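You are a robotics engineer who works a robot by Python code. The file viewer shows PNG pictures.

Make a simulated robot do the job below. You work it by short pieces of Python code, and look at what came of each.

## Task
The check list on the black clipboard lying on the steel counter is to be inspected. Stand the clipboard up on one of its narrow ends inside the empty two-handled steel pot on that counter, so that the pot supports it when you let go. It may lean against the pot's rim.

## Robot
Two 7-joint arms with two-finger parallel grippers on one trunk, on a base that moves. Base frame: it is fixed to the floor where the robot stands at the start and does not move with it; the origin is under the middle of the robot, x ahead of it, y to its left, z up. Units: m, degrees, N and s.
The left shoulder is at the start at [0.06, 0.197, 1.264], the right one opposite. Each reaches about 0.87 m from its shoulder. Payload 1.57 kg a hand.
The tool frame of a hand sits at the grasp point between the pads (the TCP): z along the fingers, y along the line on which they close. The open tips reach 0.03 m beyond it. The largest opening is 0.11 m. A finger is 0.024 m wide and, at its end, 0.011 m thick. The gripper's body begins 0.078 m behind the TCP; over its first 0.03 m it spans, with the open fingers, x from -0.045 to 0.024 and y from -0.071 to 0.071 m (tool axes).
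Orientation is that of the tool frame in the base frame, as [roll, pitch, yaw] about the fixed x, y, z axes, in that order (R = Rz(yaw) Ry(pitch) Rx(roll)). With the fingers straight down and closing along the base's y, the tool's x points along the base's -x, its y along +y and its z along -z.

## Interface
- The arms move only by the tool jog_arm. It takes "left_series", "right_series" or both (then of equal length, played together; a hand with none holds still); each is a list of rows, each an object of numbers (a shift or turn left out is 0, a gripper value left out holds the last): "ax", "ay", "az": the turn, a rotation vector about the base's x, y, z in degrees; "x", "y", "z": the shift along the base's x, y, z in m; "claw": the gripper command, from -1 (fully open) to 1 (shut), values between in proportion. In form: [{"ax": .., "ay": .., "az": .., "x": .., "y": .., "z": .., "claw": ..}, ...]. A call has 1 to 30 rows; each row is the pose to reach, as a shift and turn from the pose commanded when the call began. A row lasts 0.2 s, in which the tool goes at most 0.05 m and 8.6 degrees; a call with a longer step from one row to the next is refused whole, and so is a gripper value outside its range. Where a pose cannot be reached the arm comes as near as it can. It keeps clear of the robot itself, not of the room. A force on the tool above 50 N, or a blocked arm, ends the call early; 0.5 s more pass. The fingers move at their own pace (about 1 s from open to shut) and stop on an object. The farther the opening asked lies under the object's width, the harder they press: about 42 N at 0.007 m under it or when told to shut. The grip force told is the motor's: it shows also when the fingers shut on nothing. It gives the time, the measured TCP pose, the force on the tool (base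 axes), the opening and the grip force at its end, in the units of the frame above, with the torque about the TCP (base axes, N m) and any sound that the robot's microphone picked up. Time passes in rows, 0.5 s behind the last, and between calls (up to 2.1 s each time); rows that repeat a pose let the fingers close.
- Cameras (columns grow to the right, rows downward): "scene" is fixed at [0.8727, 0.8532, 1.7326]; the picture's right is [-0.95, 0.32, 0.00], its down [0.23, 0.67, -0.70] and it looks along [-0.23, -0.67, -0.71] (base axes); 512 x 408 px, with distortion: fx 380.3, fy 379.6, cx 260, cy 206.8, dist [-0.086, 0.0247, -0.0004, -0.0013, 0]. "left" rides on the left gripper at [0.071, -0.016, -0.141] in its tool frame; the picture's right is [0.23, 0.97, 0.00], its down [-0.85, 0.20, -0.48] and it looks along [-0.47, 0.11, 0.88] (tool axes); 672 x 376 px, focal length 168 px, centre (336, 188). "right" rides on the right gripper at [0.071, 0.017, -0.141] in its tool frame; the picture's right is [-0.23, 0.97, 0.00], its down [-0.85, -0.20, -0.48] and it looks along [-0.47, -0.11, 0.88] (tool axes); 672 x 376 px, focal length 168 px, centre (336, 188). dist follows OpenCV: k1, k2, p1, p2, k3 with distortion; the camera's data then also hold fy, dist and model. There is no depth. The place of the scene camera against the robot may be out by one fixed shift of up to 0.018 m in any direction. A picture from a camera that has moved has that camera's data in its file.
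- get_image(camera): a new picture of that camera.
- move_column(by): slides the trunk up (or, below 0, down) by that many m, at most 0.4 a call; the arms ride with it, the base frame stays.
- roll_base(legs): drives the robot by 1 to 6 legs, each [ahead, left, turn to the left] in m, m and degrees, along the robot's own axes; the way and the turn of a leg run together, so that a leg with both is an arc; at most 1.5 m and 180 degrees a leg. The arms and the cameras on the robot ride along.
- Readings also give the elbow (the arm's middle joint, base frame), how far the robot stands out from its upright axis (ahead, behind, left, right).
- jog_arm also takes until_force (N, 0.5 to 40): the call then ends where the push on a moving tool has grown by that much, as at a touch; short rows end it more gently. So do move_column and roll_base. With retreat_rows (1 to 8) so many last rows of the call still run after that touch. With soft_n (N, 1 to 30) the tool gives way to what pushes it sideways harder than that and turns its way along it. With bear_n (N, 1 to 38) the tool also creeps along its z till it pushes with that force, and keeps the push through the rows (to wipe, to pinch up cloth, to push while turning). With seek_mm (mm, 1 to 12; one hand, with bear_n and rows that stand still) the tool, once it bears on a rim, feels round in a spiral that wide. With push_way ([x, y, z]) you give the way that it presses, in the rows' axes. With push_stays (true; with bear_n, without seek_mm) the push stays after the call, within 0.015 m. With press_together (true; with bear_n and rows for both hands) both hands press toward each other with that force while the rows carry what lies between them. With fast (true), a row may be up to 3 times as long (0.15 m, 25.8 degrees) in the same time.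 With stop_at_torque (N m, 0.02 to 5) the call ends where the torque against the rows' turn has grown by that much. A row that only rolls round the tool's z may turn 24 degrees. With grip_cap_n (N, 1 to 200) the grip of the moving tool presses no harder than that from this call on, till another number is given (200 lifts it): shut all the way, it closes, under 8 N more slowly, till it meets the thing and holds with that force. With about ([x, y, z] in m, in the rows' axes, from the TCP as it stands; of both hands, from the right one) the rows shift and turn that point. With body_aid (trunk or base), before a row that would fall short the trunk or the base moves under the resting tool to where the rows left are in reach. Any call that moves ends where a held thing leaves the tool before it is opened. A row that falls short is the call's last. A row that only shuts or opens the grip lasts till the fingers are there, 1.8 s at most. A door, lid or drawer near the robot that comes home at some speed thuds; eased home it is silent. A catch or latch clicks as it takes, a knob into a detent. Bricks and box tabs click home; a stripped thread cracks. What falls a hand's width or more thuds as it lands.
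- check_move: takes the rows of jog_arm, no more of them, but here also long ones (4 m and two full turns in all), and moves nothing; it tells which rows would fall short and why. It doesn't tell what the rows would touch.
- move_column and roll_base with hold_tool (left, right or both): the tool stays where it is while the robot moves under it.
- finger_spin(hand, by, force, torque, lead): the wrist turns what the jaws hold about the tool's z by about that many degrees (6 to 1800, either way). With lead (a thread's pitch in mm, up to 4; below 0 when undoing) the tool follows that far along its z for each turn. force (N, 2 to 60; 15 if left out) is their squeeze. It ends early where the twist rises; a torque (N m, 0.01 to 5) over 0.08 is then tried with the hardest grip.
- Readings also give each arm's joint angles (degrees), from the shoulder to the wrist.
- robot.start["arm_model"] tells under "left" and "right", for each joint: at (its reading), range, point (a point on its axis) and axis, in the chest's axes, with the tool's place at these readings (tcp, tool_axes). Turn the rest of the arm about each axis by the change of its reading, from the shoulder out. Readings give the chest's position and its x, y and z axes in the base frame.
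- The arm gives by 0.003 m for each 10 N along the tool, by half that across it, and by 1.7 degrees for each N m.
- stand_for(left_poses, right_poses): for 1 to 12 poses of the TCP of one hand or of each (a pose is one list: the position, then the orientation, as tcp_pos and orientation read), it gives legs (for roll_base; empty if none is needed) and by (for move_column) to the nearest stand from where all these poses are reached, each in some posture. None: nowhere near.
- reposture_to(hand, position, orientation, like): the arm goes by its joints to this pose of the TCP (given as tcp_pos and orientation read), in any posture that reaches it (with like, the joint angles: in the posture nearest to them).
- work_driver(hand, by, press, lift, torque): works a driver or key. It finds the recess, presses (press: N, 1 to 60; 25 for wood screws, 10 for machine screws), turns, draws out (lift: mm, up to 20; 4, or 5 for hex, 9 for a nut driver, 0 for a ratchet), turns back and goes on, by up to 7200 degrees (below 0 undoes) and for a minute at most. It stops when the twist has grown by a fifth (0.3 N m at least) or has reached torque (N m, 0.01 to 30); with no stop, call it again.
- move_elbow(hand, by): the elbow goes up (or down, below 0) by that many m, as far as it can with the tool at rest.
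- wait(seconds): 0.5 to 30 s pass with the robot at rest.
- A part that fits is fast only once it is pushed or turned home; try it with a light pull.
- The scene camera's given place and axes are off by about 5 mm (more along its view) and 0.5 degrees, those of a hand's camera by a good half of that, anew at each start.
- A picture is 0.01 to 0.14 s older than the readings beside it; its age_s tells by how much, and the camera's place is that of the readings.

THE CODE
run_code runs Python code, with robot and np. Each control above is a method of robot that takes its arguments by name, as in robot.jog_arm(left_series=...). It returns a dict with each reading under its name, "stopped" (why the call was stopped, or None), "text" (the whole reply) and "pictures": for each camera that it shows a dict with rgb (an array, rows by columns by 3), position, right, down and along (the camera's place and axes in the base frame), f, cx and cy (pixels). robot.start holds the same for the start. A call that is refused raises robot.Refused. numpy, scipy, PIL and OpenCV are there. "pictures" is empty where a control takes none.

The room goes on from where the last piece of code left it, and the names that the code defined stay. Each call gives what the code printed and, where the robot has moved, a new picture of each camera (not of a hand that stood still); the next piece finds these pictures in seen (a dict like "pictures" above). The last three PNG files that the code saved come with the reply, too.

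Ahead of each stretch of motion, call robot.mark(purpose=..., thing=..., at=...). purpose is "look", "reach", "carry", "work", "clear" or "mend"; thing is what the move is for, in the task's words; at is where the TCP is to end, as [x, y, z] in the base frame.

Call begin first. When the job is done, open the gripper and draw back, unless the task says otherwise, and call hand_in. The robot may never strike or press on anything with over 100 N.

Request:
begin()

```text
The code runs in /workdir/runs/start0.
clock: 0.0
left_tcp_pos: [0.3466, 0.3394, 1.3069]
left_orientation: [180.0, 0.0, -180.0]
left_force: [-0.4, 0.1, 0.3]
left_moment: [-0.02, -0.01, -0.01]
left_width: 0.1102
left_grip_force: 0.1
left_joint angles: [21.7, -5.2, -4.2, 106.4, -0.4, 78.8, -25.8]
left_elbow: [0.0624, 0.2017, 1.5793]
right_tcp_pos: [0.4477, -0.0394, 1.3046]
right_orientation: [180.0, 0.0, -180.0]
right_force: [-0.1, 0.0, 0.2]
right_moment: [0.0, 0.02, 0.0]
right_width: 0.1102
right_grip_force: 0.2
right_joint angles: [-22.0, 13.2, 0.0, 85.1, 0.0, 81.7, 21.9]
right_elbow: [0.1549, -0.1593, 1.5567]
trunk travel left (down, up): [-0.759, 0.231]
robot x, y, heading: [0.0013, 0.0006, -0.2]
stands out: [0.496, 0.29, 0.41, 0.283]
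chest position: [0.0022, 0.0018, 1.2629]
chest axes: [[1.0, 0.0, -0.0015], [0.0, 1.0, -0.0009], [0.0015, 0.0009, 1.0]]
at 0 s; pictures: scene, right, left
```

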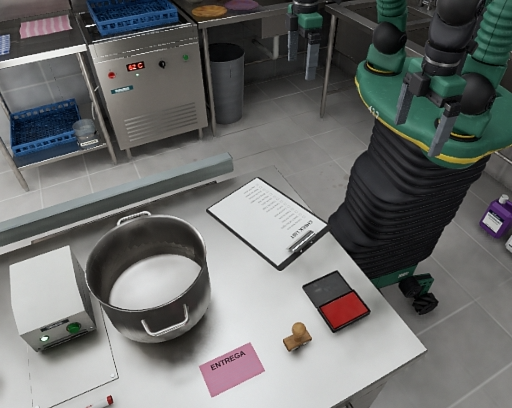

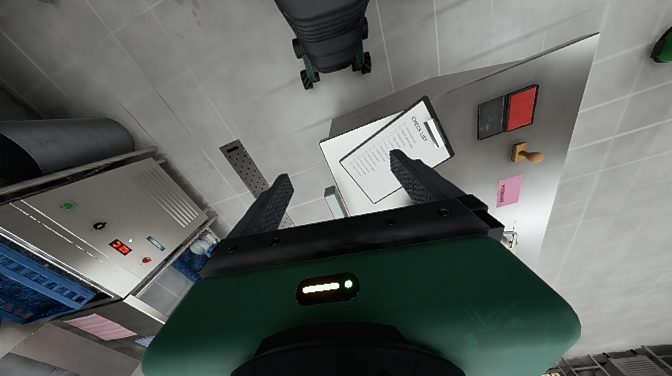

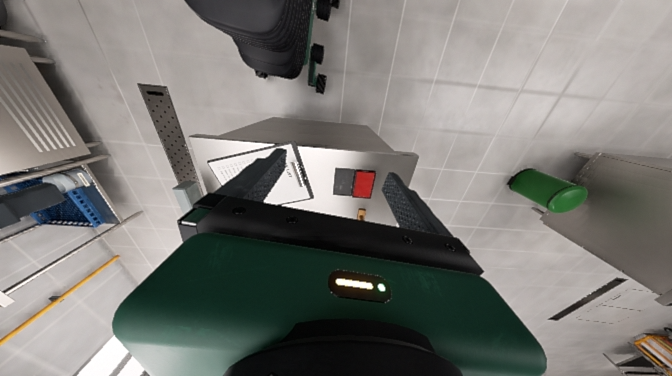

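```python
import cv2, json
from PIL import Image
S=robot.start
print(S.keys())
for k,p in S['pictures'].items():
    print(k,{a:(b if a!='rgb' else b.shape) for a,b in p.items()})
print(S['arm_model'])
def save(p,name,sc=3,box=None):
    im=p['rgb']
    if box: im=im[box[1]:box[3],box[0]:box[2]]
    Image.fromarray(cv2.resize(np.ascontiguousarray(im),None,fx=sc,fy=sc,interpolation=cv2.INTER_CUBIC)).save(name)
P0=S['pictures']
save(P0['scene'],'s.png',3); save(P0['right'],'r.png',4,(300,20,620,260)); save(P0['left'],'l.png',5,(170,100,440,250))
```

```text
dict_keys(['stopped', 'text', 'clock', 'left_tcp_pos', 'left_orientation', 'left_force', 'left_moment', 'left_width', 'left_grip_force', 'left_joint angles', 'left_elbow', 'right_tcp_pos', 'right_orientation', 'right_force', 'right_moment', 'right_width', 'right_grip_force', 'right_joint angles', 'right_elbow', 'trunk travel left (down, up)', 'robot x, y, heading', 'stands out', 'chest position', 'chest axes', 'pictures', 'arm_model'])
scene {'position': array([0.8727, 0.8532, 1.7326]), 'right': array([-0.9462,  0.3236,  0.    ]), 'down': array([ 0.2302,  0.6731, -0.7029]), 'along': array([-0.2274, -0.665 , -0.7113]), 'f': 380.3, 'cx': 260.0, 'cy': 206.8, 'fy': 379.6, 'dist': array([-0.086 ,  0.0247, -0.0004, -0.0013,  0.    ]), 'model': 'radial', 'age_s': 0.096, 'rgb': (408, 512, 3)}
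right {'position': array([ 0.3776, -0.0233,  1.4437]), 'right': array([ 0.2284,  0.9736, -0.0016]), 'down': array([ 0.8547, -0.1997,  0.479 ]), 'along': array([ 0.4661, -0.1107, -0.8778]), 'f': 167.7, 'cx': 336.0, 'cy': 188.0, 'age_s': 0.082, 'rgb': (376, 672, 3)}
left {'position': array([0.275 , 0.3229, 1.4461]), 'right': array([-2.268e-01,  9.740e-01,  3.000e-04]), 'down': array([0.8555, 0.1991, 0.4781]), 'along': array([ 0.4656,  0.1087, -0.8783]), 'f': 167.7, 'cx': 336.0, 'cy': 188.0, 'age_s': 0.098, 'rgb': (376, 672, 3)}
{'left': {'at': [21.72, -5.23, -4.19, 106.39, -0.37, 78.79, -25.82], 'range': [[-129.0, 129.0], [-18.0, 155.0], [-147.0, 147.0], [2.0, 147.0], [-164.0, 164.0], [-115.0, 115.0], [-172.0, 172.0]], 'point': [[0.0582, 0.1962, -0.0988], [0.0581, 0.1961, 0.0012], [0.05, 0.1929, 0.094], [0.0631, 0.2008, 0.3138], [0.1566, 0.2463, 0.3296], [0.3424, 0.3362, 0.2892], [0.3426, 0.3363, 0.2192]], 'axis': [[-0.0015, -0.0009, 1.0], [-0.37, 0.929, 0.0002], [0.0862, 0.0346, -0.9957], [-0.4366, 0.8996, -0.0066], [-0.8834, -0.4273, 0.1921], [-0.4355, 0.9002, -0.0001], [-0.0021, -0.0009, 1.0]], 'slides': [False, False, False, False, False, False, False], 'tcp': [0.3429, 0.3364, 0.0462], 'tool_axes': [[-1.0, 0.0, -0.0021], [0.0, 1.0, 0.0009], [0.0021, 0.0009, -1.0]]}, 'right': {'at': [-21.96, 13.16, 0.02, 85.09, 0.0, 81.72, 21.93], 'range': [[-129.0, 129.0], [-18.0, 155.0], [-147.0, 147.0], [2.0, 147.0], [-164.0, 164.0], [-115.0, 115.0], [-172.0, 172.0]], 'point': [[0.0582, -0.1982, -0.0991], [0.0581, -0.1983, 0.0009], [0.0776, -0.1904, 0.0917], [0.1552, -0.1592, 0.2955], [0.2508, -0.1206, 0.3166], [0.4439, -0.0427, 0.2868], [0.4441, -0.0426, 0.2168]], 'axis': [[0.0015, 0.0009, -1.0], [-0.3739, 0.9275, 0.0002], [0.2096, 0.0843, 0.9741], [-0.3741, 0.9274, 0.0003], [0.918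, 0.3704, -0.1417], [-0.3741, 0.9274, 0.0003], [0.002, 0.0012, -1.0]], 'slides': [False, False, False, False, False, False, False], 'tcp': [0.4444, -0.0424, 0.0438], 'tool_axes': [[-1.0, -0.0007, -0.002], [-0.0007, 1.0, 0.0012], [0.002, 0.0012, -1.0]]}}
at 0 s; pictures: s.png, r.png, l.png
```

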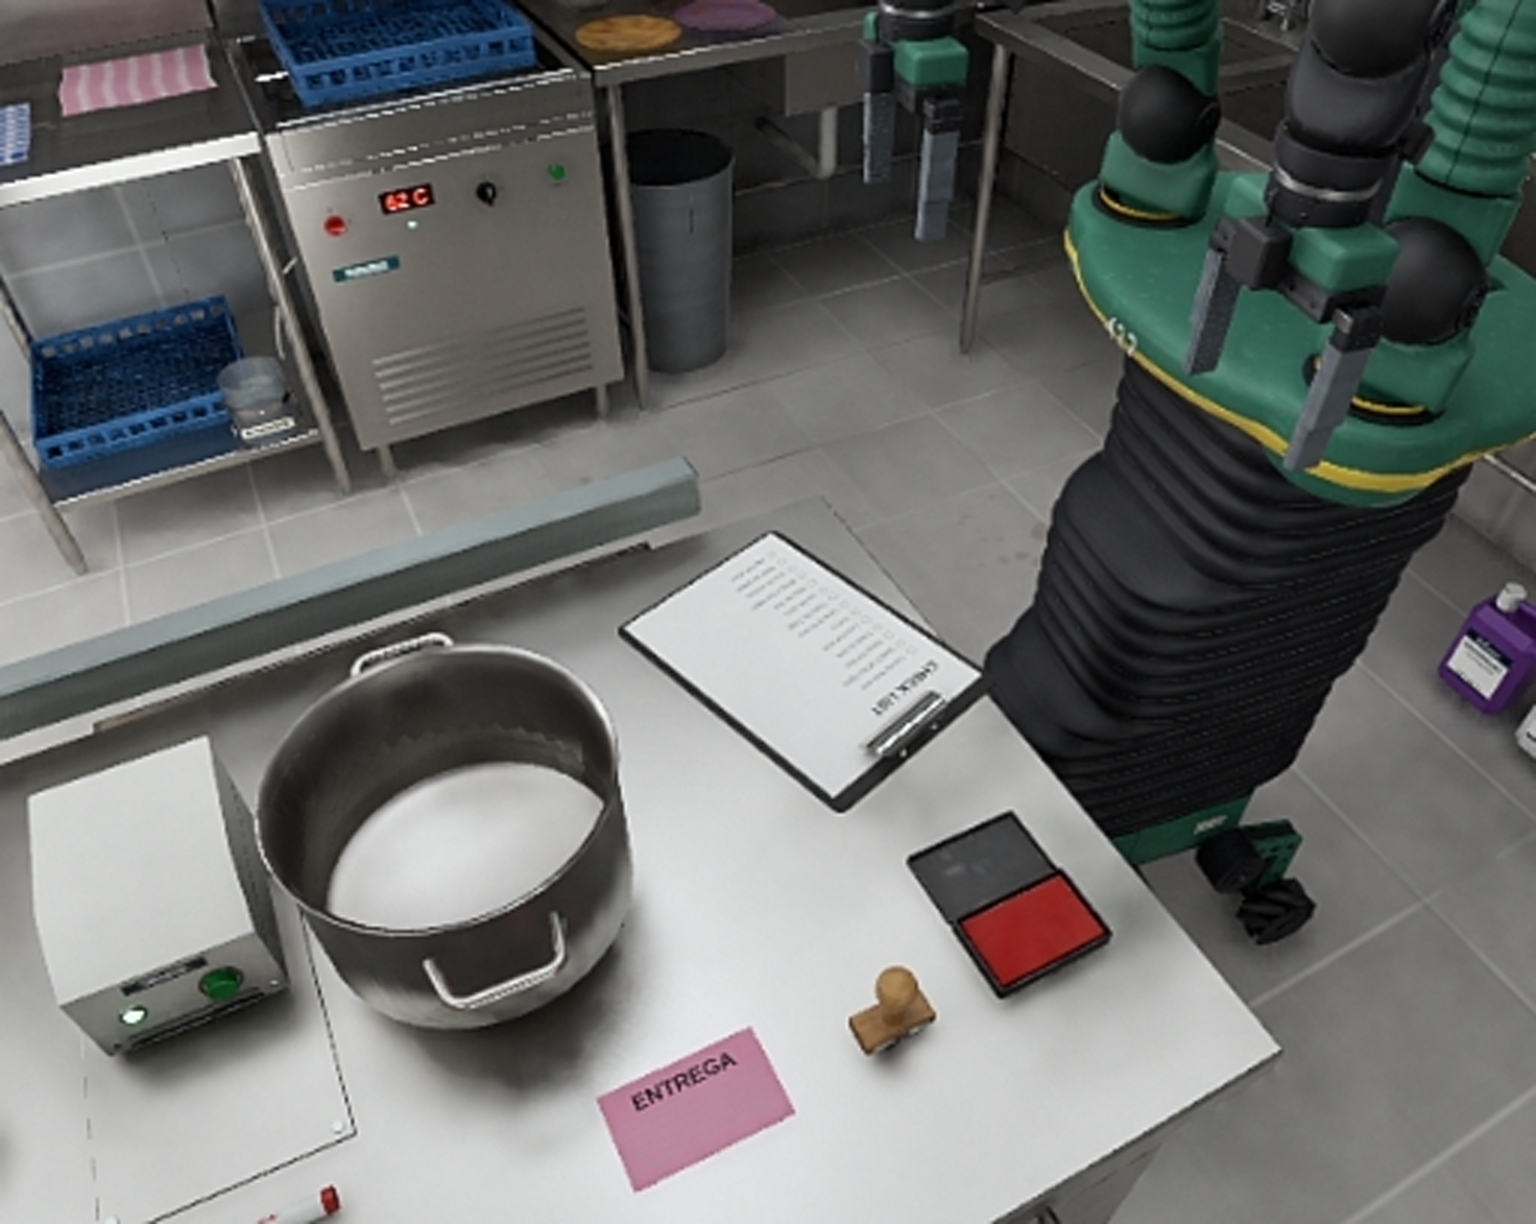

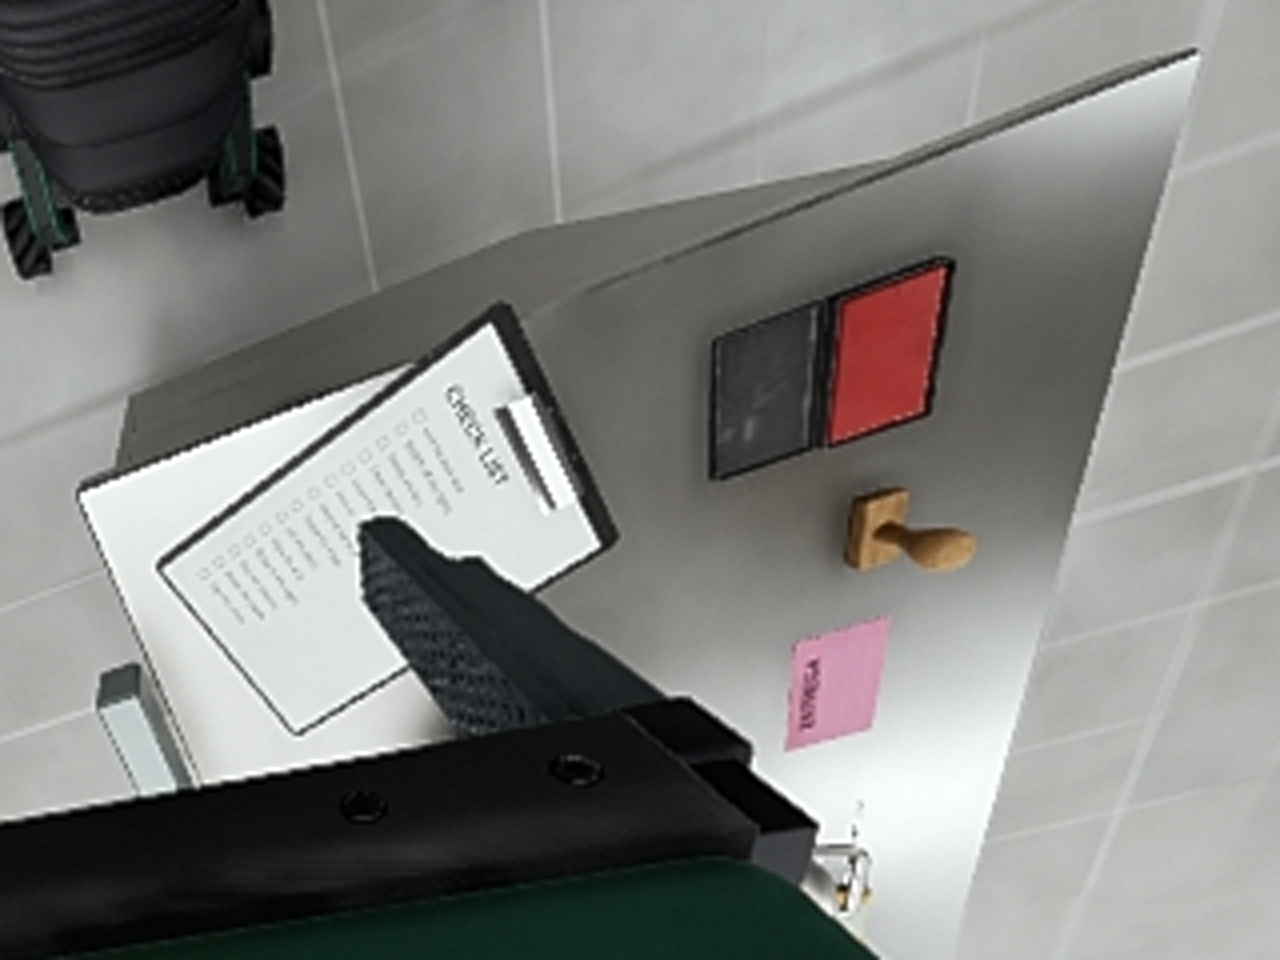

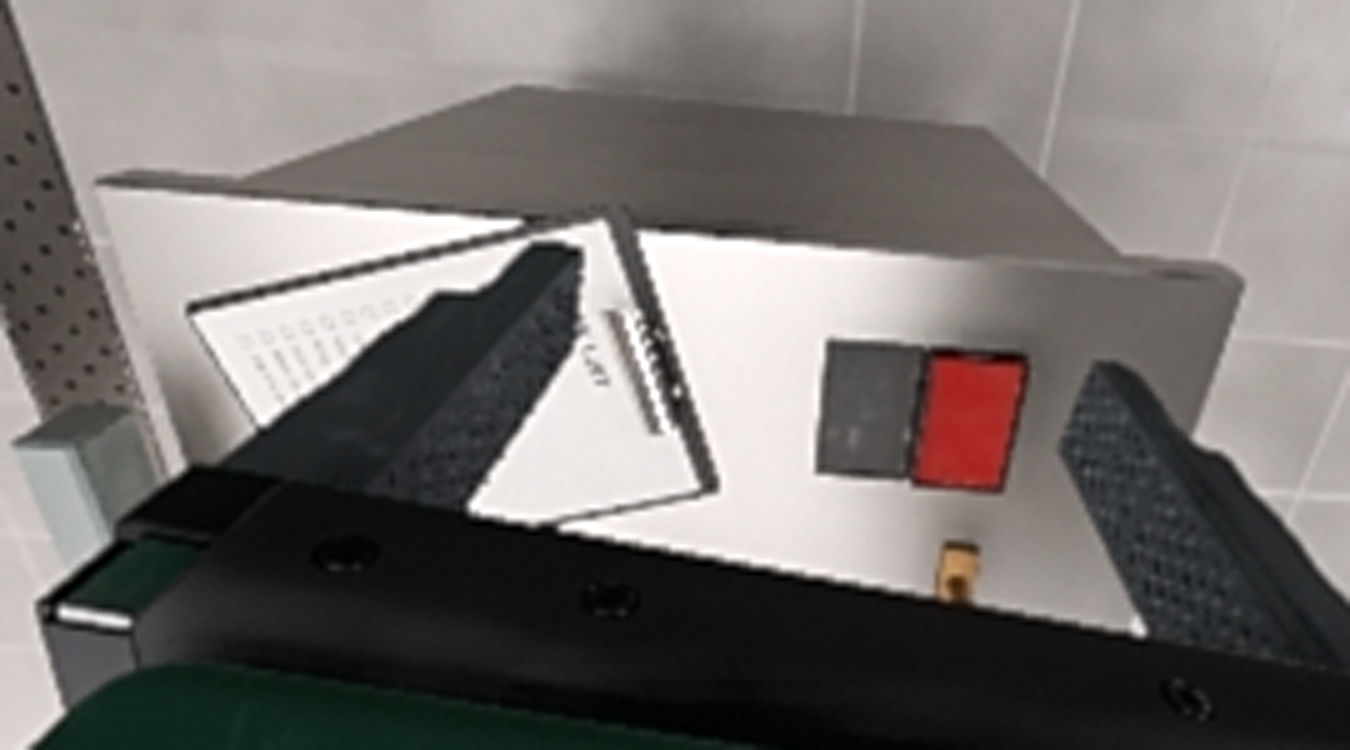

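```python
def ray(p,uv):
    u,v=uv
    if 'dist' in p:
        K=np.array([[p['f'],0,p['cx']],[0,p['fy'],p['cy']],[0,0,1]])
        x,y=cv2.undistortPoints(np.array([[[u,v]]],float),K,np.array(p['dist']))[0,0]
    else: x,y=(u-p['cx'])/p['f'],(v-p['cy'])/p['f']
    d=x*np.array(p['right'])+y*np.array(p['down'])+np.array(p['along'])
    return np.array(p['position']),d/np.linalg.norm(d)
def proj(p,X):
    X=np.atleast_2d(X)-np.array(p['position'])
    c=np.stack([X@np.array(p['right']),X@np.array(p['down']),X@np.array(p['along'])],1)
    if 'dist' in p:
        K=np.array([[p['f'],0,p['cx']],[0,p['fy'],p['cy']],[0,0,1]])
        return cv2.projectPoints(c,np.zeros(3),np.zeros(3),K,np.array(p['dist']))[0][:,0]
    return np.stack([c[:,0]/c[:,2]*p['f']+p['cx'],c[:,1]/c[:,2]*p['f']+p['cy']],1)
def tri(obs):
    A=np.zeros((3,3));b=np.zeros(3)
    for p,uv in obs:
        o,d=ray(p,uv);M=np.eye(3)-np.outer(d,d);A+=M;b+=M@o
    X=np.linalg.solve(A,b)
    return X,[np.round(proj(p,X)[0]-np.array(uv),1) for p,uv in obs]
def onz(p,uv,z):
    o,d=ray(p,uv);return o+d*(z-o[2])/d[2]
s=lambda u,v:(P0['scene'],((u+.5)/3-.5,(v+.5)/3-.5))
r=lambda u,v:(P0['right'],((u+.5)/4-.5+300,(v+.5)/4-.5+20))
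l=lambda u,v:(P0['left'],((u+.5)/5-.5+170,(v+.5)/5-.5+100))
np.set_printoptions(precision=4,suppress=True)
pts={'cb clip near':[s(992,682),r(505,300),l(620,205)],
'cb clip far':[s(840,813),r(620,543),l(718,490)],
'cb bot near':[s(773,531),r(156,566),l(187,306)],
'cb bot far':[s(617,631),r(298,736)],
'ctr left':[s(1281,1050),r(1198,54),l(1243,283)],
'ctr right':[s(822,497),r(78,492),l(97,184)],
'pad a':[s(1012,812),r(712,338),l(827,340)],
'pad b':[s(906,860),r(710,479),l(815,472)],
'red a':[s(1106,934),r(947,264),l(1024,362)],
'pink a':[s(751,1027),r(793,642)],
'pink b':[s(795,1112),r(889,616)],
'pink c':[s(634,1191),r(872,730)],
'pink d':[s(598,1099),r(785,751)],
}
for k,o in pts.items(): print(k,*tri(o))
save(P0['scene'],'s.png',8,(190,160,350,290)); save(P0['scene'],'s2.png',8,(70,195,230,355))
```

```text
cb clip near [0.4316 0.2203 0.8981] [array([ 1.9, -0.2]), array([-1.9,  0.7]), array([0.5, 1.6])]
cb clip far [0.6319 0.3172 0.8994] [array([ 0.8, -0. ]), array([-1.4, -0.8]), array([0.3, 1.5])]
cb bot near [ 0.5664 -0.0622  0.8981] [array([0.8, 0.3]), array([-0.8, -0.2]), array([0.3, 1.1])]
cb bot far [0.7683 0.036  0.9008] [array([0.4, 0.2]), array([-0.1,  0.3])]
ctr left [0.3893 0.6351 0.8964] [array([1.2, 0.1]), array([-1.4, -0.9]), array([-0.4,  1.5])]
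ctr right [ 0.4925 -0.1092  0.8935] [array([ 0.2, -0.2]), array([-0.5, -0.1]), array([0.8, 0.6])]
pad a [0.4889 0.3683 0.9015] [array([0.8, 0.3]), array([-0.5, -0.2]), array([-0.3,  0.7])]
pad b [0.596  0.3834 0.9004] [array([1.2, 0.5]), array([-0.8, -0. ]), array([-0.3,  0.8])]
red a [0.4735 0.5061 0.9101] [array([1.3, 0. ]), array([-1.8, -0.7]), array([-0.1,  1.6])]
pink a [0.7685 0.4817 0.9   ] [array([0.5, 0.2]), array([-0.2,  0.3])]
pink b [0.7586 0.5556 0.9024] [array([0.6, 0.2]), array([-0.3,  0.3])]
pink c [0.8835 0.5726 0.904 ] [array([0.3, 0.2]), array([-0.1,  0.2])]
pink d [0.893  0.4995 0.9014] [array([0.1, 0.1]), array([-0. ,  0.1])]
at 0 s; pictures: s.png, s2.png
```

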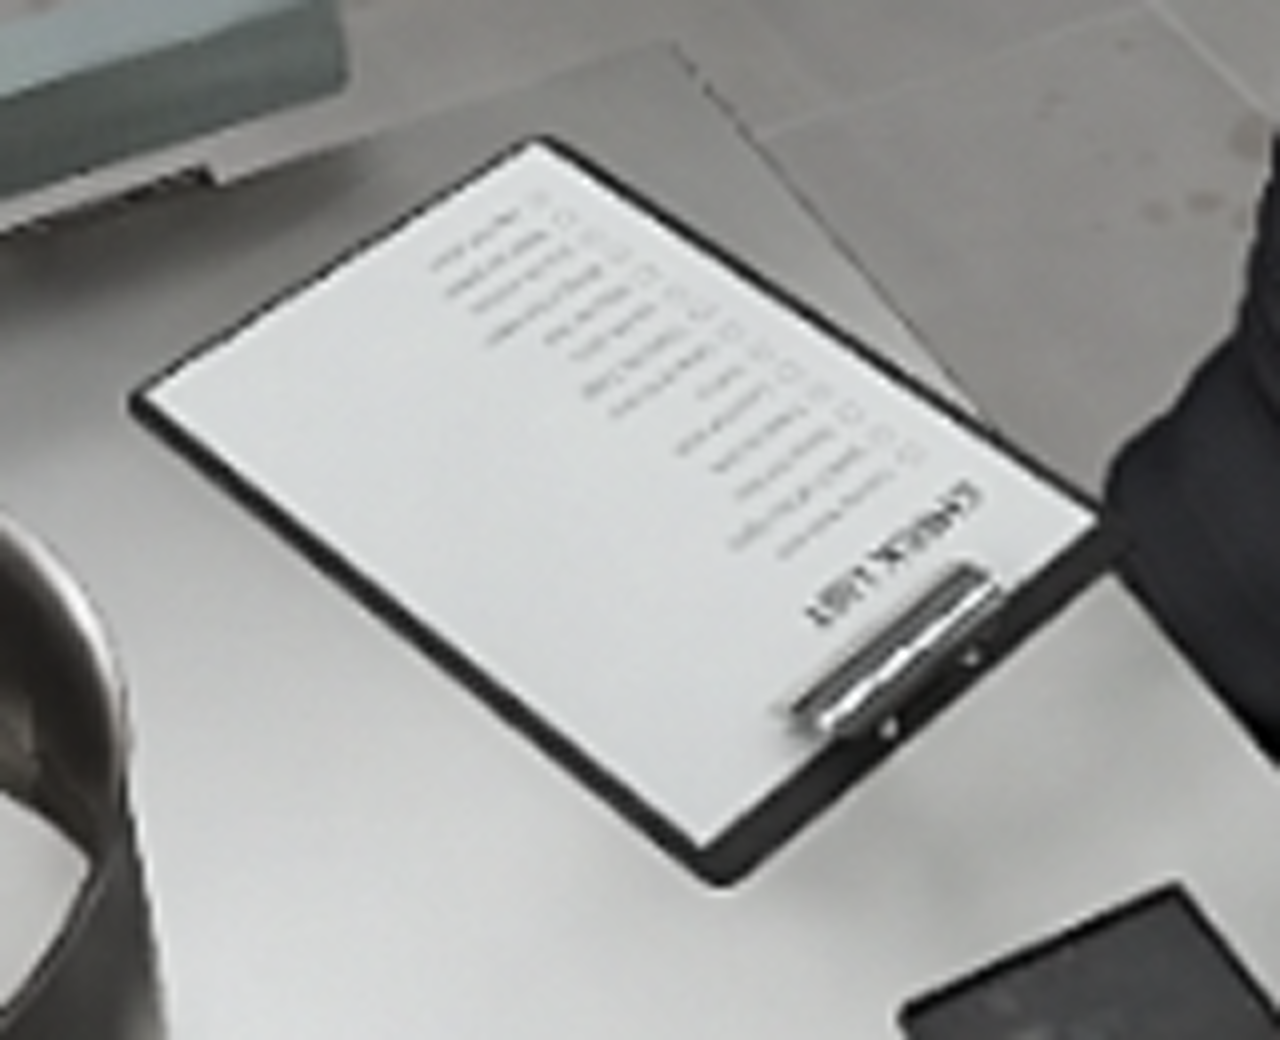

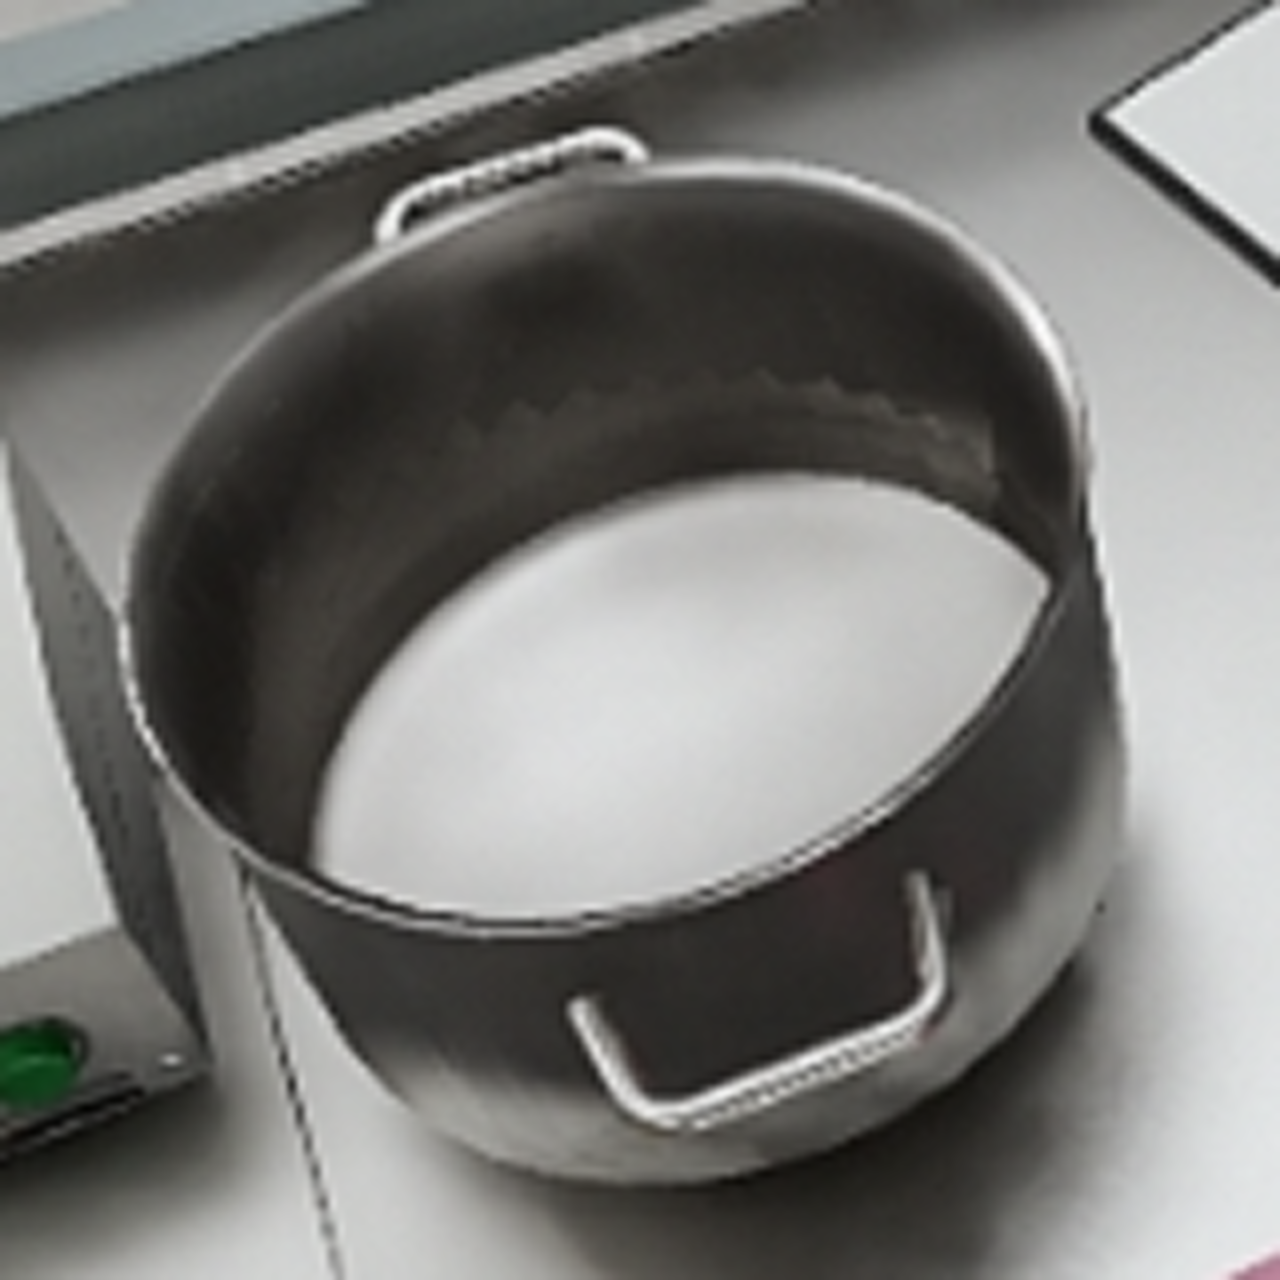

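```python
from scipy.optimize import least_squares
sc=P0['scene']
q=lambda u,v:((u+.5)/8-.5+70,(v+.5)/8-.5+195)
rim=[q(*a) for a in [(125,620),(140,530),(200,410),(300,305),(420,228),(560,180),(720,163),(850,183),(960,245),(1040,330),(1080,440),(1065,560),(1010,680),(920,785),(800,860),(650,915),(500,932),(370,910),(240,850),(155,750)]]
bot=[q(*a) for a in [(312,850),(335,750),(400,645),(500,560),(620,503),(780,472),(900,485),(1000,530),(1050,580)]]
outb=[q(*a) for a in [(450,1135),(550,1175),(680,1187),(800,1163),(930,1100),(1030,1010),(1090,920)]]
def circ(px,z):
    P=np.array([onz(sc,a,z)[:2] for a in px])
    f=least_squares(lambda c:np.linalg.norm(P-c[:2],axis=1)-c[2],[*P.mean(0),.15])
    return f.x,np.abs(f.fun).max()
for z in [1.0,1.02,1.04,1.05,1.06,1.07,1.08,1.1]: print('rim',z,*circ(rim,z))
for z in [.90,.905,.91]: print('bot',z,*circ(bot,z)); print('out',z,*circ(outb,z))
# top view
def top(p,z,x0=0.3,x1=1.4,y0=-.3,y1=.8,n=1100):
    xs=np.linspace(x1,x0,n);ys=np.linspace(y1,y0,n)
    X,Y=np.meshgrid(xs,ys,indexing='ij')
    uv=proj(p,np.stack([X.ravel(),Y.ravel(),np.full(X.size,z)],1)).reshape(n,n,2).astype(np.float32)
    return cv2.remap(np.ascontiguousarray(p['rgb']),uv[...,0],uv[...,1],cv2.INTER_CUBIC)
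Image.fromarray(top(sc,.9)).save('t.png')
for k,o in {'shelf top a':[s(686,458),r(100,672),l(60,408)],'shelf top b':[s(697,475),r(97,712),l(13,443)]}.items(): print(k,*tri(o))
```

```text
rim 1.0 [0.9551 0.2436 0.1424] 0.001641366990650317
rim 1.02 [0.9529 0.2603 0.1385] 0.0015965576279209082
rim 1.04 [0.9506 0.2769 0.1347] 0.0015517482645963643
rim 1.05 [0.9495 0.2852 0.1327] 0.001529343582415854
rim 1.06 [0.9484 0.2936 0.1308] 0.001506938900522642
rim 1.07 [0.9473 0.3019 0.1288] 0.0014845342187420896
rim 1.08 [0.9461 0.3102 0.1269] 0.0014621295367356901
rim 1.1 [0.9439 0.3268 0.123 ] 0.0014173201735019486
bot 0.9 [0.9471 0.2853 0.128 ] 0.0013678256563476876
out 0.9 [0.9479 0.2905 0.1269] 0.0002824873931265015
bot 0.905 [0.9467 0.2888 0.1272] 0.0013596114748961885
out 0.905 [0.9474 0.2939 0.1261] 0.0002807909760581817
bot 0.91 [0.9463 0.2922 0.1264] 0.001351397291703943
out 0.91 [0.947  0.2973 0.1254] 0.00027909455898408875
shelf top a [ 0.6354 -0.1274  0.9533] [array([3.7, 4.3]), array([-1.1,  2.2]), array([-3.8,  1.6])]
shelf top b [ 0.646  -0.1253  0.968 ] [array([-3.1, -3.9]), array([ 0.9, -3. ]), array([ 3.2, -0.3])]
at 0 s; pictures: t.png
```

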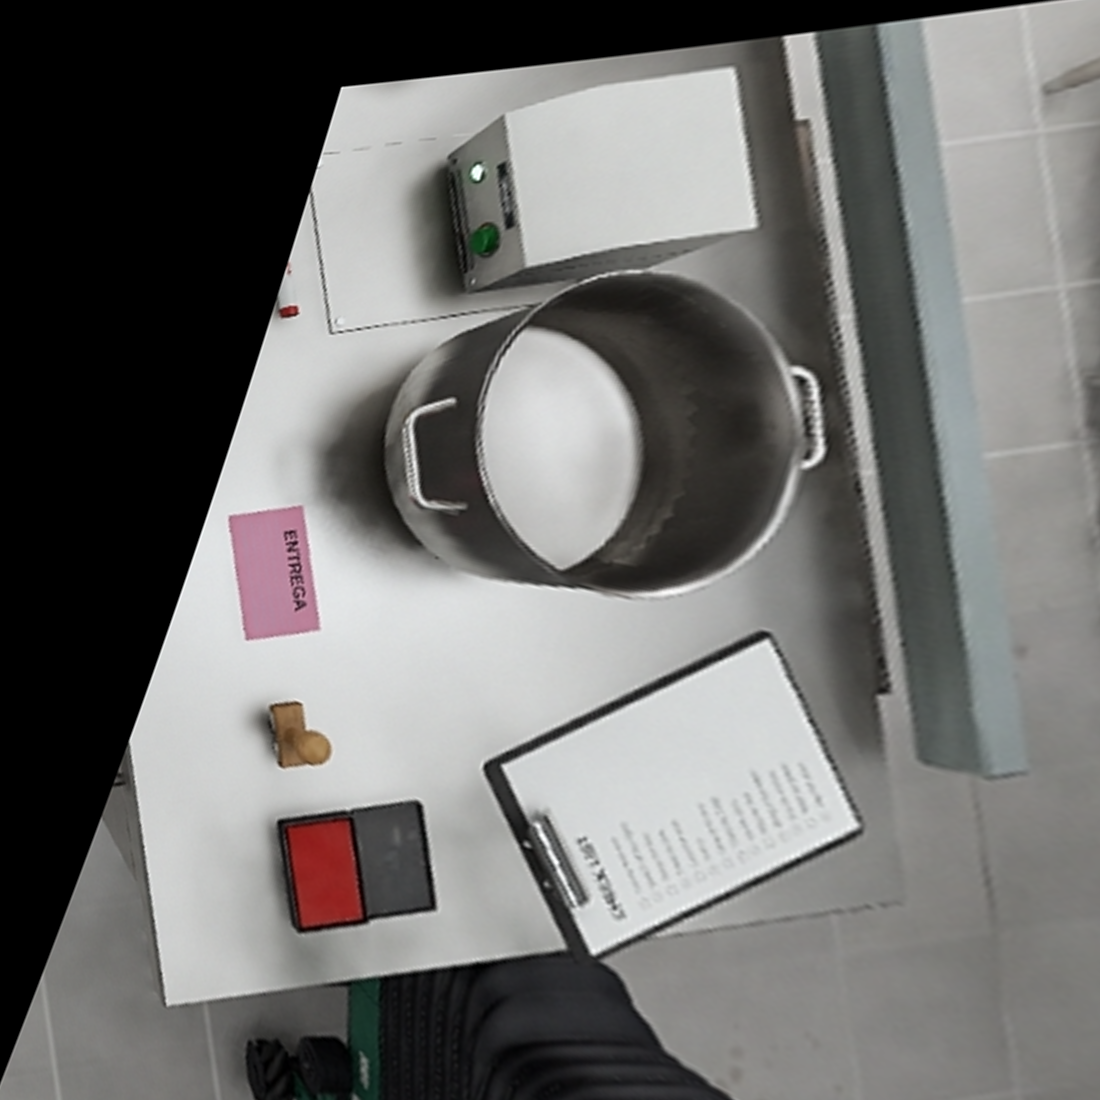

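```python
from scipy.spatial.transform import Rotation as Rot, Slerp
def eul(R): return list(Rot.from_matrix(R).as_euler('xyz',degrees=True))
def Rof(e): return Rot.from_euler('xyz',e,degrees=True).as_matrix()
def rv(v): return Rot.from_rotvec(v,degrees=True).as_matrix()
def toolB(phi):
    c,s_=np.cos(np.radians(phi)),np.sin(np.radians(phi))
    z=np.array([c,-s_,0]);x=-np.array([s_,c,0]);return np.stack([x,np.cross(z,x),z],1)
B0=rv([0,0,25.7])
corner=np.array([0.4316-0.0594,0.2203-0.0082,0.902])
g=np.array([0.022,-0.035,0])
W,L=0.2235,0.313
for phi in [30,40,50,60,70]:
    Rg=B0@toolB(phi);pg=corner+B0@g
    pre=pg-0.08*Rg[:,2]
    print('phi',phi,pg,np.round(eul(Rg)))
    print('  grasp',robot.stand_for(left_poses=[[*pre,*eul(Rg)],[*pg,*eul(Rg)]],right_poses=[[0.6,0.13,0.93,180,0,180],[0.54,0.12,0.93,180,0,180]])['text'])
    for psi in [10,0,-15]:
        B1=rv([0,0,psi])@rv([77,0,0])
        foot=np.array([0.948,0.29,0.905])+rv([0,0,psi])@[0,0.025,0]
        pf=foot+B1@(g+[-W/2,L,0]);Rf=B1@toolB(phi)
        print('  fin',psi,pf,robot.stand_for(left_poses=[[*(pf+[0,-.04,.19]),*eul(Rf)],[*pf,*eul(Rf)]])['text'])
```

```text
phi 30 [0.4072 0.1901 0.902 ] [-90.   0. -94.]
  grasp legs: [[0.075, 0.0, 0.0], [0.0, 0.0, 30.0]]
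by: 0.0
  fin 10 [0.8444 0.3606 1.1759] legs: [[0.15, 0.0, 0.0]]
by: 0.0
  fin 0 [0.8582 0.3775 1.1759] legs: [[0.15, 0.075, 0.0]]
by: 0.0
  fin -15 [0.884  0.3978 1.1759] legs: [[0.15, 0.15, 0.0]]
by: 0.1
phi 40 [0.4072 0.1901 0.902 ] [ -90.    0. -104.]
  grasp legs: [[0.15, 0.0, 0.0], [0.0, 0.0, 15.0]]
by: 0.0
  fin 10 [0.8444 0.3606 1.1759] legs: [[0.15, 0.0, 0.0]]
by: 0.1
  fin 0 [0.8582 0.3775 1.1759] legs: [[0.15, 0.075, 0.0]]
by: 0.1
  fin -15 [0.884  0.3978 1.1759] legs: [[0.15, 0.075, 0.0], [0.0, 0.0, -15.0]]
by: 0.1
phi 50 [0.4072 0.1901 0.902 ] [ -90.    0. -114.]
  grasp legs: [[0.15, 0.0, 0.0], [0.0, 0.0, 15.0]]
by: 0.0
  fin 10 [0.8444 0.3606 1.1759] legs: [[0.15, 0.075, 0.0]]
by: 0.2
  fin 0 [0.8582 0.3775 1.1759] legs: [[0.15, 0.075, 0.0], [0.0, 0.0, -15.0]]
by: 0.1
  fin -15 [0.884  0.3978 1.1759] legs: [[0.15, 0.15, 0.0], [0.0, 0.0, -60.0]]
by: 0.1
phi 60 [0.4072 0.1901 0.902 ] [ -90.    0. -124.]
  grasp legs: [[0.15, 0.075, 0.0]]
by: 0.0
  fin 10 [0.8444 0.3606 1.1759] legs: [[0.15, 0.075, 0.0], [0.0, 0.0, -15.0]]
by: 0.2
  fin 0 [0.8582 0.3775 1.1759] legs: [[0.15, 0.075, 0.0], [0.0, 0.0, -15.0]]
by: 0.2
  fin -15 [0.884  0.3978 1.1759] legs: [[0.15, 0.15, 0.0], [0.0, 0.0, -60.0]]
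by: 0.2
phi 70 [0.4072 0.1901 0.902 ] [ -90.    0. -134.]
  grasp legs: [[0.15, 0.075, 0.0]]
by: 0.0
  fin 10 [0.8444 0.3606 1.1759] legs: [[0.15, 0.075, 0.0], [0.0, 0.0, -15.0]]
by: 0.2
  fin 0 [0.8582 0.3775 1.1759] legs: [[0.15, 0.15, 0.0], [0.0, 0.0, -60.0]]
by: 0.2
  fin -15 [0.884  0.3978 1.1759] legs: [[0.15, 0.375, 0.0], [0.0, 0.0, -90.0]]
by: 0.2
at 0 s; pictures: scene
```

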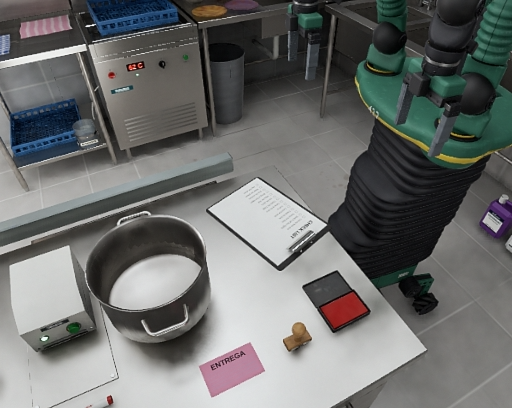

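```python
AM=S['arm_model']
def fk(h,qd,chest=(0.0022,0.0018,1.2629),yaw=0):
    m=AM[h];R=np.eye(3);t=np.zeros(3);J=[]
    for i in range(7):
        a=np.array(m['axis'][i]);a=a/np.linalg.norm(a);p=np.array(m['point'][i])
        J.append(R@p+t)
        Ri=cv2.Rodrigues(a*np.radians(qd[i]-m['at'][i]))[0]
        t=t+R@(p-Ri@p);R=R@Ri
    C=rv([0,0,yaw]);c=np.array(chest)
    return C@(R@np.array(m['tcp'])+t)+c,C@R@np.array(m['tool_axes']).T,np.array(J)@C.T+c
def ik(h,p,R,q0,chest,yaw=0,w=0.002):
    rg=np.array(AM[h]['range']);mid=rg.mean(1);half=(rg[:,1]-rg[:,0])/2
    def f(qd):
        P,Q,_=fk(h,qd,chest,yaw)
        return np.r_[P-p,0.3*cv2.Rodrigues(Q@R.T)[0].ravel(),w*((qd-mid)/half)**3]
    o=least_squares(f,np.clip(q0,rg[:,0]+1,rg[:,1]-1),bounds=(rg[:,0],rg[:,1]),x_scale=50,max_nfev=80)
    return o.x,np.linalg.norm(o.fun[:6])
q0=np.array(S['left_joint angles'])
for flip in [0,180]:
  for dz in [0,-.1,-.2,-.3,-.4]:
    for bx in [0,-.12]:
      for phi in [35,50,65]:
        Rg=B0@toolB(phi)@rv([0,0,flip]);ch=(bx,0,1.263+dz)
        qq,e=ik('left',pg,Rg,q0,ch)
        q2,e2=ik('left',pg-.08*Rg[:,2],Rg,qq,ch)
        print(flip,dz,bx,phi,np.round(qq),round(e,3),'|',np.round(q2),round(e2,3))
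```

```text
0 0 0 35 [  80.  114.   18.  118.   99.   75. -144.] 0.0 | [  91.  113.    5.  121.   87.   77. -143.] 0.0
0 0 0 50 [  79.  107.   19.  114.   87.   64. -128.] 0.0 | [  87.  103.    8.  116.   76.   70. -125.] 0.0
0 0 0 65 [  74.  101.   19.  108.   73.   61. -110.] 0.0 | [  81.   97.   11.  107.   64.   69. -106.] 0.0
0 0 -0.12 35 [  58.  109.   31.  106.  118.   75. -135.] 0.0 | [  75.  112.   24.  115.  104.   73. -140.] 0.0
0 0 -0.12 50 [  65.  107.   32.  101.   98.   59. -120.] 0.0 | [  77.  105.   24.  108.   87.   61. -119.] 0.0
0 0 -0.12 65 [ 63. 103.  32.  92.  77.  56. -98.] 0.0 | [ 72. 100.  25.  96.  69.  61. -96.] 0.0
0 -0.1 0 35 [  77.  100.   22.  138.  109.   80. -151.] 0.0 | [  90.   99.    7.  142.   91.   78. -151.] 0.0
0 -0.1 0 50 [  77.   90.   21.  134.   97.   67. -133.] 0.0 | [  86.   86.   10.  136.   81.   70. -129.] 0.0
0 -0.1 0 65 [  77.   85.   24.  127.   79.   58. -112.] 0.0 | [  82.   79.   14.  126.   67.   67. -107.] 0.0
0 -0.1 -0.12 35 [  57.   93.   34.  125.  129.   79. -138.] 0.0 | [  72.   97.   27.  134.  115.   78. -146.] 0.0
0 -0.1 -0.12 50 [  60.   87.   32.  120.  112.   66. -123.] 0.0 | [  75.   87.   27.  127.   98.   64. -124.] 0.0
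0 -0.1 -0.12 65 [  62.   85.   32.  110.   89.   57. -101.] 0.0 | [ 73.  82.  27. 114.  78.  60. -98.] 0.0
0 -0.2 0 35 [  89.   97.   32.  147.  110.   66. -155.] 0.037 | [  93.   92.   11.  147.   86.   75. -146.] 0.057
0 -0.2 0 50 [  81.   74.   30.  147.  102.   64. -130.] 0.014 | [  86.   69.   13.  147.   81.   72. -121.] 0.024
0 -0.2 0 65 [  76.   64.   28.  141.   87.   63. -109.] 0.0 | [  82.   58.   16.  141.   71.   71. -102.] 0.0
0 -0.2 -0.12 35 [  56.   73.   40.  139.  142.   82. -135.] 0.0 | [  75.   84.   37.  147.  124.   76. -147.] 0.015
0 -0.2 -0.12 50 [  60.   67.   36.  133.  122.   67. -118.] 0.0 | [  73.   66.   31.  142.  108.   68. -119.] 0.0
0 -0.2 -0.12 65 [ 62.  65.  34. 123.  98.  60. -97.] 0.0 | [ 75.  64.  32. 128.  84.  61. -93.] 0.0
0 -0.3 0 35 [  94.   88.   51.  147.  115.   52. -143.] 0.097 | [  94.   72.   21.  147.   82.   74. -123.] 0.125
0 -0.3 0 50 [  88.   55.   46.  147.  100.   58. -105.] 0.059 | [ 87.  44.  20. 147.  77.  78. -96.] 0.072
0 -0.3 0 65 [ 80.  40.  37. 147.  90.  67. -91.] 0.013 | [ 83.  35.  20. 147.  73.  79. -86.] 0.011
0 -0.3 -0.12 35 [  56.   47.   48.  147.  156.   77. -120.] 0.004 | [  90.   81.   60.  147.  133.   52. -146.] 0.066
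0 -0.3 -0.12 50 [  61.   43.   42.  141.  130.   66. -104.] 0.0 | [  83.   46.   46.  147.  111.   62. -103.] 0.016
0 -0.3 -0.12 65 [ 60.  43.  35. 131. 104.  64. -85.] 0.0 | [ 77.  42.  37. 135.  89.  66. -81.] 0.0
0 -0.4 0 35 [ 61. -10.  28. 147. 118.  63. -50.] 0.108 | [ 66. -18.   2. 147.  85.  82. -37.] 0.138
0 -0.4 0 50 [ 84.   4.  44. 147. 104.  77. -62.] 0.065 | [ 90.   2.  25. 147.  81.  92. -59.] 0.078
0 -0.4 0 65 [ 80.   9.  39. 147.  94.  82. -65.] 0.017 | [ 80.   8.  18. 147.  77.  94. -64.] 0.015
0 -0.4 -0.12 35 [ 53.  11.  46. 147. 161.  63. -89.] 0.009 | [ 74.   0.  50. 147. 134.  62. -67.] 0.074
0 -0.4 -0.12 50 [ 69.  17.  52. 142. 131.  62. -80.] 0.0 | [ 81.  10.  45. 147. 113.  72. -69.] 0.02
0 -0.4 -0.12 65 [ 65.  23.  42. 131. 105.  65. -66.] 0.0 | [ 79.  19.  40. 136.  93.  75. -62.] 0.0
180 0 0 35 [  76.  113.   17.  118.  -79.  -78. -143.] 0.0 | [  88.  112.    5.  121.  -92.  -80. -143.] 0.0
180 0 0 50 [  74.  105.   17.  114.  -89.  -70. -128.] 0.0 | [  82.  102.    6.  116. -100.  -74. -126.] 0.0
180 0 0 65 [  66.   98.   15.  108. -100.  -70. -112.] 0.0 | [  74.   96.    7.  107. -110.  -75. -109.] 0.0
180 0 -0.12 35 [  54.  107.   29.  106.  -59.  -79. -132.] 0.0 | [  71.  111.   22.  115.  -73.  -77. -139.] 0.0
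180 0 -0.12 50 [  54.  101.   25.  101.  -74.  -71. -117.] 0.0 | [  70.  102.   21.  108.  -87.  -68. -120.] 0.0
180 0 -0.12 65 [ 54.  98.  24.  92. -92. -66. -99.] 0.0 | [  64.   96.   18.   96. -101.  -70.  -98.] 0.0
180 -0.1 0 35 [  74.   99.   21.  139.  -71.  -82. -150.] 0.0 | [  88.   99.    6.  142.  -88.  -79. -151.] 0.0
180 -0.1 0 50 [  73.   89.   20.  134.  -82.  -71. -133.] 0.0 | [  83.   86.    8.  136.  -98.  -73. -129.] 0.0
180 -0.1 0 65 [  71.   82.   20.  127.  -97.  -65. -114.] 0.0 | [  76.   78.    9.  126. -109.  -73. -109.] 0.0
180 -0.1 -0.12 35 [  48.   87.   29.  125.  -46.  -87. -131.] 0.0 | [  69.   95.   26.  134.  -64.  -82. -144.] 0.0
180 -0.1 -0.12 50 [  53.   83.   26.  120.  -64.  -73. -119.] 0.0 | [  71.   85.   24.  127.  -80.  -68. -123.] 0.0
180 -0.1 -0.12 65 [  55.   81.   25.  110.  -85.  -66. -101.] 0.0 | [ 64.  78.  19. 114. -95. -70. -99.] 0.0
180 -0.2 0 35 [  69.   86.   26.  147.  -65.  -87. -146.] 0.037 | [ 100.   93.   13.  147.  -97.  -68. -145.] 0.057
180 -0.2 0 50 [  73.   70.   25.  147.  -76.  -72. -128.] 0.014 | [  92.   70.   17.  147. -101.  -67. -120.] 0.024
180 -0.2 0 65 [  72.   62.   25.  141.  -91.  -66. -109.] 0.0 | [  78.   58.   13.  141. -107.  -74. -103.] 0.0
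180 -0.2 -0.12 35 [  48.   67.   34.  139.  -35.  -88. -127.] 0.0 | [  63.   76.   31.  147.  -53.  -87. -139.] 0.015
180 -0.2 -0.12 50 [  55.   64.   32.  133.  -57.  -72. -115.] 0.0 | [  71.   64.   29.  142.  -71.  -70. -118.] 0.0
180 -0.2 -0.12 65 [ 61.  65.  34. 123. -82. -60. -97.] 0.0 | [ 70.  61.  27. 128. -93. -66. -94.] 0.0
180 -0.3 0 35 [  55.   58.   23.  147.  -58.  -94. -120.] 0.097 | [ 128.   92.   38.  147. -118.  -37. -109.] 0.126
180 -0.3 0 50 [  71.   45.   30.  147.  -77.  -74. -102.] 0.059 | [ 114.   57.   45.  147. -113.  -55.  -87.] 0.072
180 -0.3 0 65 [ 78.  40.  35. 147. -90. -69. -91.] 0.013 | [  86.   35.   23.  147. -108.  -78.  -86.] 0.011
180 -0.3 -0.12 35 [  41.   38.   33.  147.  -22.  -82. -108.] 0.004 | [  44.   45.   20.  147.  -44.  -92. -107.] 0.067
180 -0.3 -0.12 50 [  57.   41.   38.  141.  -50.  -69. -102.] 0.0 | [ 70.  39.  33. 147. -67. -72. -99.] 0.016
180 -0.3 -0.12 65 [ 51.  39.  25. 131. -73. -71. -83.] 0.0 | [ 73.  40.  33. 135. -89. -69. -81.] 0.0
180 -0.4 0 35 [ 77. -12.  43. 147. -61. -66. -48.] 0.108 | [ 65. -18.   1. 147. -95. -82. -37.] 0.138
180 -0.4 0 50 [ 81.   4.  41. 147. -76. -77. -61.] 0.065 | [ 91.   2.  26. 147. -99. -92. -59.] 0.079
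180 -0.4 0 65 [ -79.  -14. -119.  147.  -88.  -75.  -65.] 0.017 | [ -59.  -14. -120.  147. -106.  -84.  -62.] 0.015
180 -0.4 -0.12 35 [ 63.  13.  57. 147. -18. -62. -93.] 0.009 | [ 74.   0.  49. 147. -46. -62. -67.] 0.074
180 -0.4 -0.12 50 [ 58.  14.  39. 142. -49. -65. -76.] 0.0 | [ 73.   9.  37. 147. -67. -74. -68.] 0.02
180 -0.4 -0.12 65 [ 10.  19. -19. 131. -68. -84. -59.] 0.0 | [ 76.  18.  37. 136. -86. -76. -62.] 0.0
at 0 s; pictures: none, as the robot has not moved
```

```python
last=S
def pose(h): return np.array(last[h+'_tcp_pos'],float),Rof(last[h+'_orientation'])
def rows_from(h,poses,claws=None,base=None):
    p0,R0=base if base is not None else pose(h);out=[]
    for i,(p,R) in enumerate(poses):
        d=p-p0;a=Rot.from_matrix(R@R0.T).as_rotvec(degrees=True)
        row=dict(x=float(d[0]),y=float(d[1]),z=float(d[2]),ax=float(a[0]),ay=float(a[1]),az=float(a[2]))
        if claws is not None: row['claw']=float(claws[i] if np.ndim(claws) else claws)
        out.append(row)
    return out
def ease(t): t=np.clip(t,0,1);return t*t*(3-2*t)
def slerp(R0,R1,t): return rv(Rot.from_matrix(R1@R0.T).as_rotvec(degrees=True)*t)@R0
def path(a,b,n,via=None):
    out=[]
    for i in range(1,n+1):
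        t=ease(i/n)
        p=a[0]+(b[0]-a[0])*t if via is None else (1-t)**2*a[0]+2*t*(1-t)*np.array(via)+t*t*b[0]
        out.append((p,slerp(a[1],b[1],t)))
    return out
def steps(a,ps):
    ps=[a]+ps
    return max(np.linalg.norm(x[0]-y[0]) for x,y in zip(ps,ps[1:])),max(np.degrees(Rot.from_matrix(x[1]@y[1].T).magnitude()) for x,y in zip(ps,ps[1:]))
phi=42
g=np.array([0.022,-0.045,0])
slide=-0.065*np.array([np.cos(np.radians(7.9)),np.sin(np.radians(7.9)),0])
corner=np.array([0.4316,0.2203,0.902])+slide
Rg=B0@toolB(phi);pg=corner+B0@g
pre=pg-0.085*Rg[:,2]
Rr=rv([0,0,20])@rv([0,-20,0])@Rof([180,0,180])
tipr=np.array([0.588,0.136,0.93])
pr=tipr-0.03*Rr[:,2]
n=24
LP=path(pose('left'),(pre,Rg),n,via=[0.33,0.33,1.0]);RP=path(pose('right'),(pr,Rr),n,via=[pr[0],pr[1]-.02,1.15])
print(pre,pg,pr,Rr[:,2],steps(pose('left'),LP),steps(pose('right'),RP))
Lr=rows_from('left',LP,np.linspace(-1,0.1,n));Rrw=rows_from('right',RP,np.minimum(1,np.linspace(-1,2,n)))
print(robot.check_move(left_series=Lr,right_series=Rrw)['text'])
qq=q0
for p,R in LP[::3]+[LP[-1],(pg,Rg)]:
    qq,e=ik('left',p,R,qq,(0,0,1.263));print(np.round(qq),round(e,4),fk('left',qq)[2][[3,5]].ravel())
for psi in [10,20,30]:
    B1=rv([0,0,psi])@rv([77,0,0])
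    foot=np.array([0.948,0.29,0.905])+rv([0,0,psi])@[0,0.025,0]
    pf=foot+B1@(g+[-W/2,L,0]);Rf=B1@toolB(phi)
    for bx,dz in [(0,.15),(.1,0),(.1,.15)]:
        a,e=ik('left',pf,Rf,q0,(bx,0,1.263+dz));b,e2=ik('left',pf+[0,-.04,.19],Rf,a,(bx,0,1.263+dz))
        print(psi,bx,dz,np.round(a),round(e,4),np.round(b),round(e2,4))
```

```text
[0.325  0.2042 0.902 ] [0.4066 0.1804 0.902 ] [0.5784 0.1325 0.9582] [ 0.3214  0.117  -0.9397] (np.float64(0.028692523424498004), np.float64(6.926412250536387)) (np.float64(0.025931310744292373), np.float64(1.7591739225416942))
every row is in reach
[ 23.  -4.  -4. 106.   0.  78. -26.] 0.0 [0.0701 0.2045 1.5766 0.3474 0.3428 1.5467]
[ 27.  -4.  -4. 115.   7.  69. -30.] 0.0 [0.069  0.2051 1.5766 0.3277 0.3624 1.5036]
[ 31.  -1. -10. 128.  24.  55. -43.] 0.0 [0.0823 0.218  1.5754 0.2873 0.3921 1.4184]
[  9.  17. -46. 140.  64.  55. -82.] 0.0 [0.1693 0.2397 1.5542 0.2329 0.4125 1.3031]
[  60.   39.   -1.  145.   86.   53. -113.] 0.0 [0.1698 0.3898 1.4854 0.1769 0.4072 1.1746]
[  73.   69.    4.  139.   93.   64. -133.] 0.0 [0.1526 0.4856 1.3447 0.1325 0.3731 1.055 ]
[  83.   92.    6.  129.   88.   69. -138.] 0.0 [0.101  0.5044 1.2175 0.1063 0.3238 0.964 ]
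[  88.  106.    6.  122.   83.   73. -137.] 0.0 [0.073  0.4874 1.1466 0.0956 0.2837 0.9122]
[  89.  108.    6.  120.   82.   74. -136.] 0.0 [0.0683 0.4816 1.1328 0.094  0.2743 0.9019]
[  79.  111.   18.  117.   95.   70. -139.] 0.0 [0.1263 0.4673 1.1198 0.1756 0.2505 0.9019]
10 0 0.15 [ 16.  92.   6.  13.  20.  29. -16.] 0.0069 [12. 72.  3. 18. 11. 43. -2.] 0.0003
10 0.1 0 [ 27.  47.  14.  76.  30.  14. -32.] 0.0 [15. 35.  1. 59. 18. 40. -7.] 0.0
10 0.1 0.15 [ 36.  67.  30.  74.  26.  -2. -45.] 0.0 [ 24.  41.  16.  77.  13.  15. -12.] 0.0
20 0 0.15 [ 9. 81. -6. 36. 20. 15.  1.] 0.0 [  0.  62. -21.  40.  27.  32.   7.] 0.0
20 0.1 0 [ 14.  42.   2.  83.  24.   7. -10.] 0.0 [ -3.  32. -20.  66.  19.  35.   6.] 0.0
20 0.1 0.15 [ 23.  61.  15.  82.  19. -11. -16.] 0.0 [  2.  37. -10.  83.  26.  11.  -5.] 0.0
30 0 0.15 [ -2.  80. -25.  41.  19.  14.  28.] 0.0 [ -8.  62. -30.  42.  17.  32.  30.] 0.0
30 0.1 0 [ -5.  42. -19.  86.   9.   6.  24.] 0.0 [-18.  33. -35.  67.  12.  36.  25.] 0.0
30 0.1 0.15 [  2.  59.  -8.  84.  24. -12.   7.] 0.0 [-21.  41. -36.  85.  31.  13.  11.] 0.0
at 0 s; pictures: scene
```

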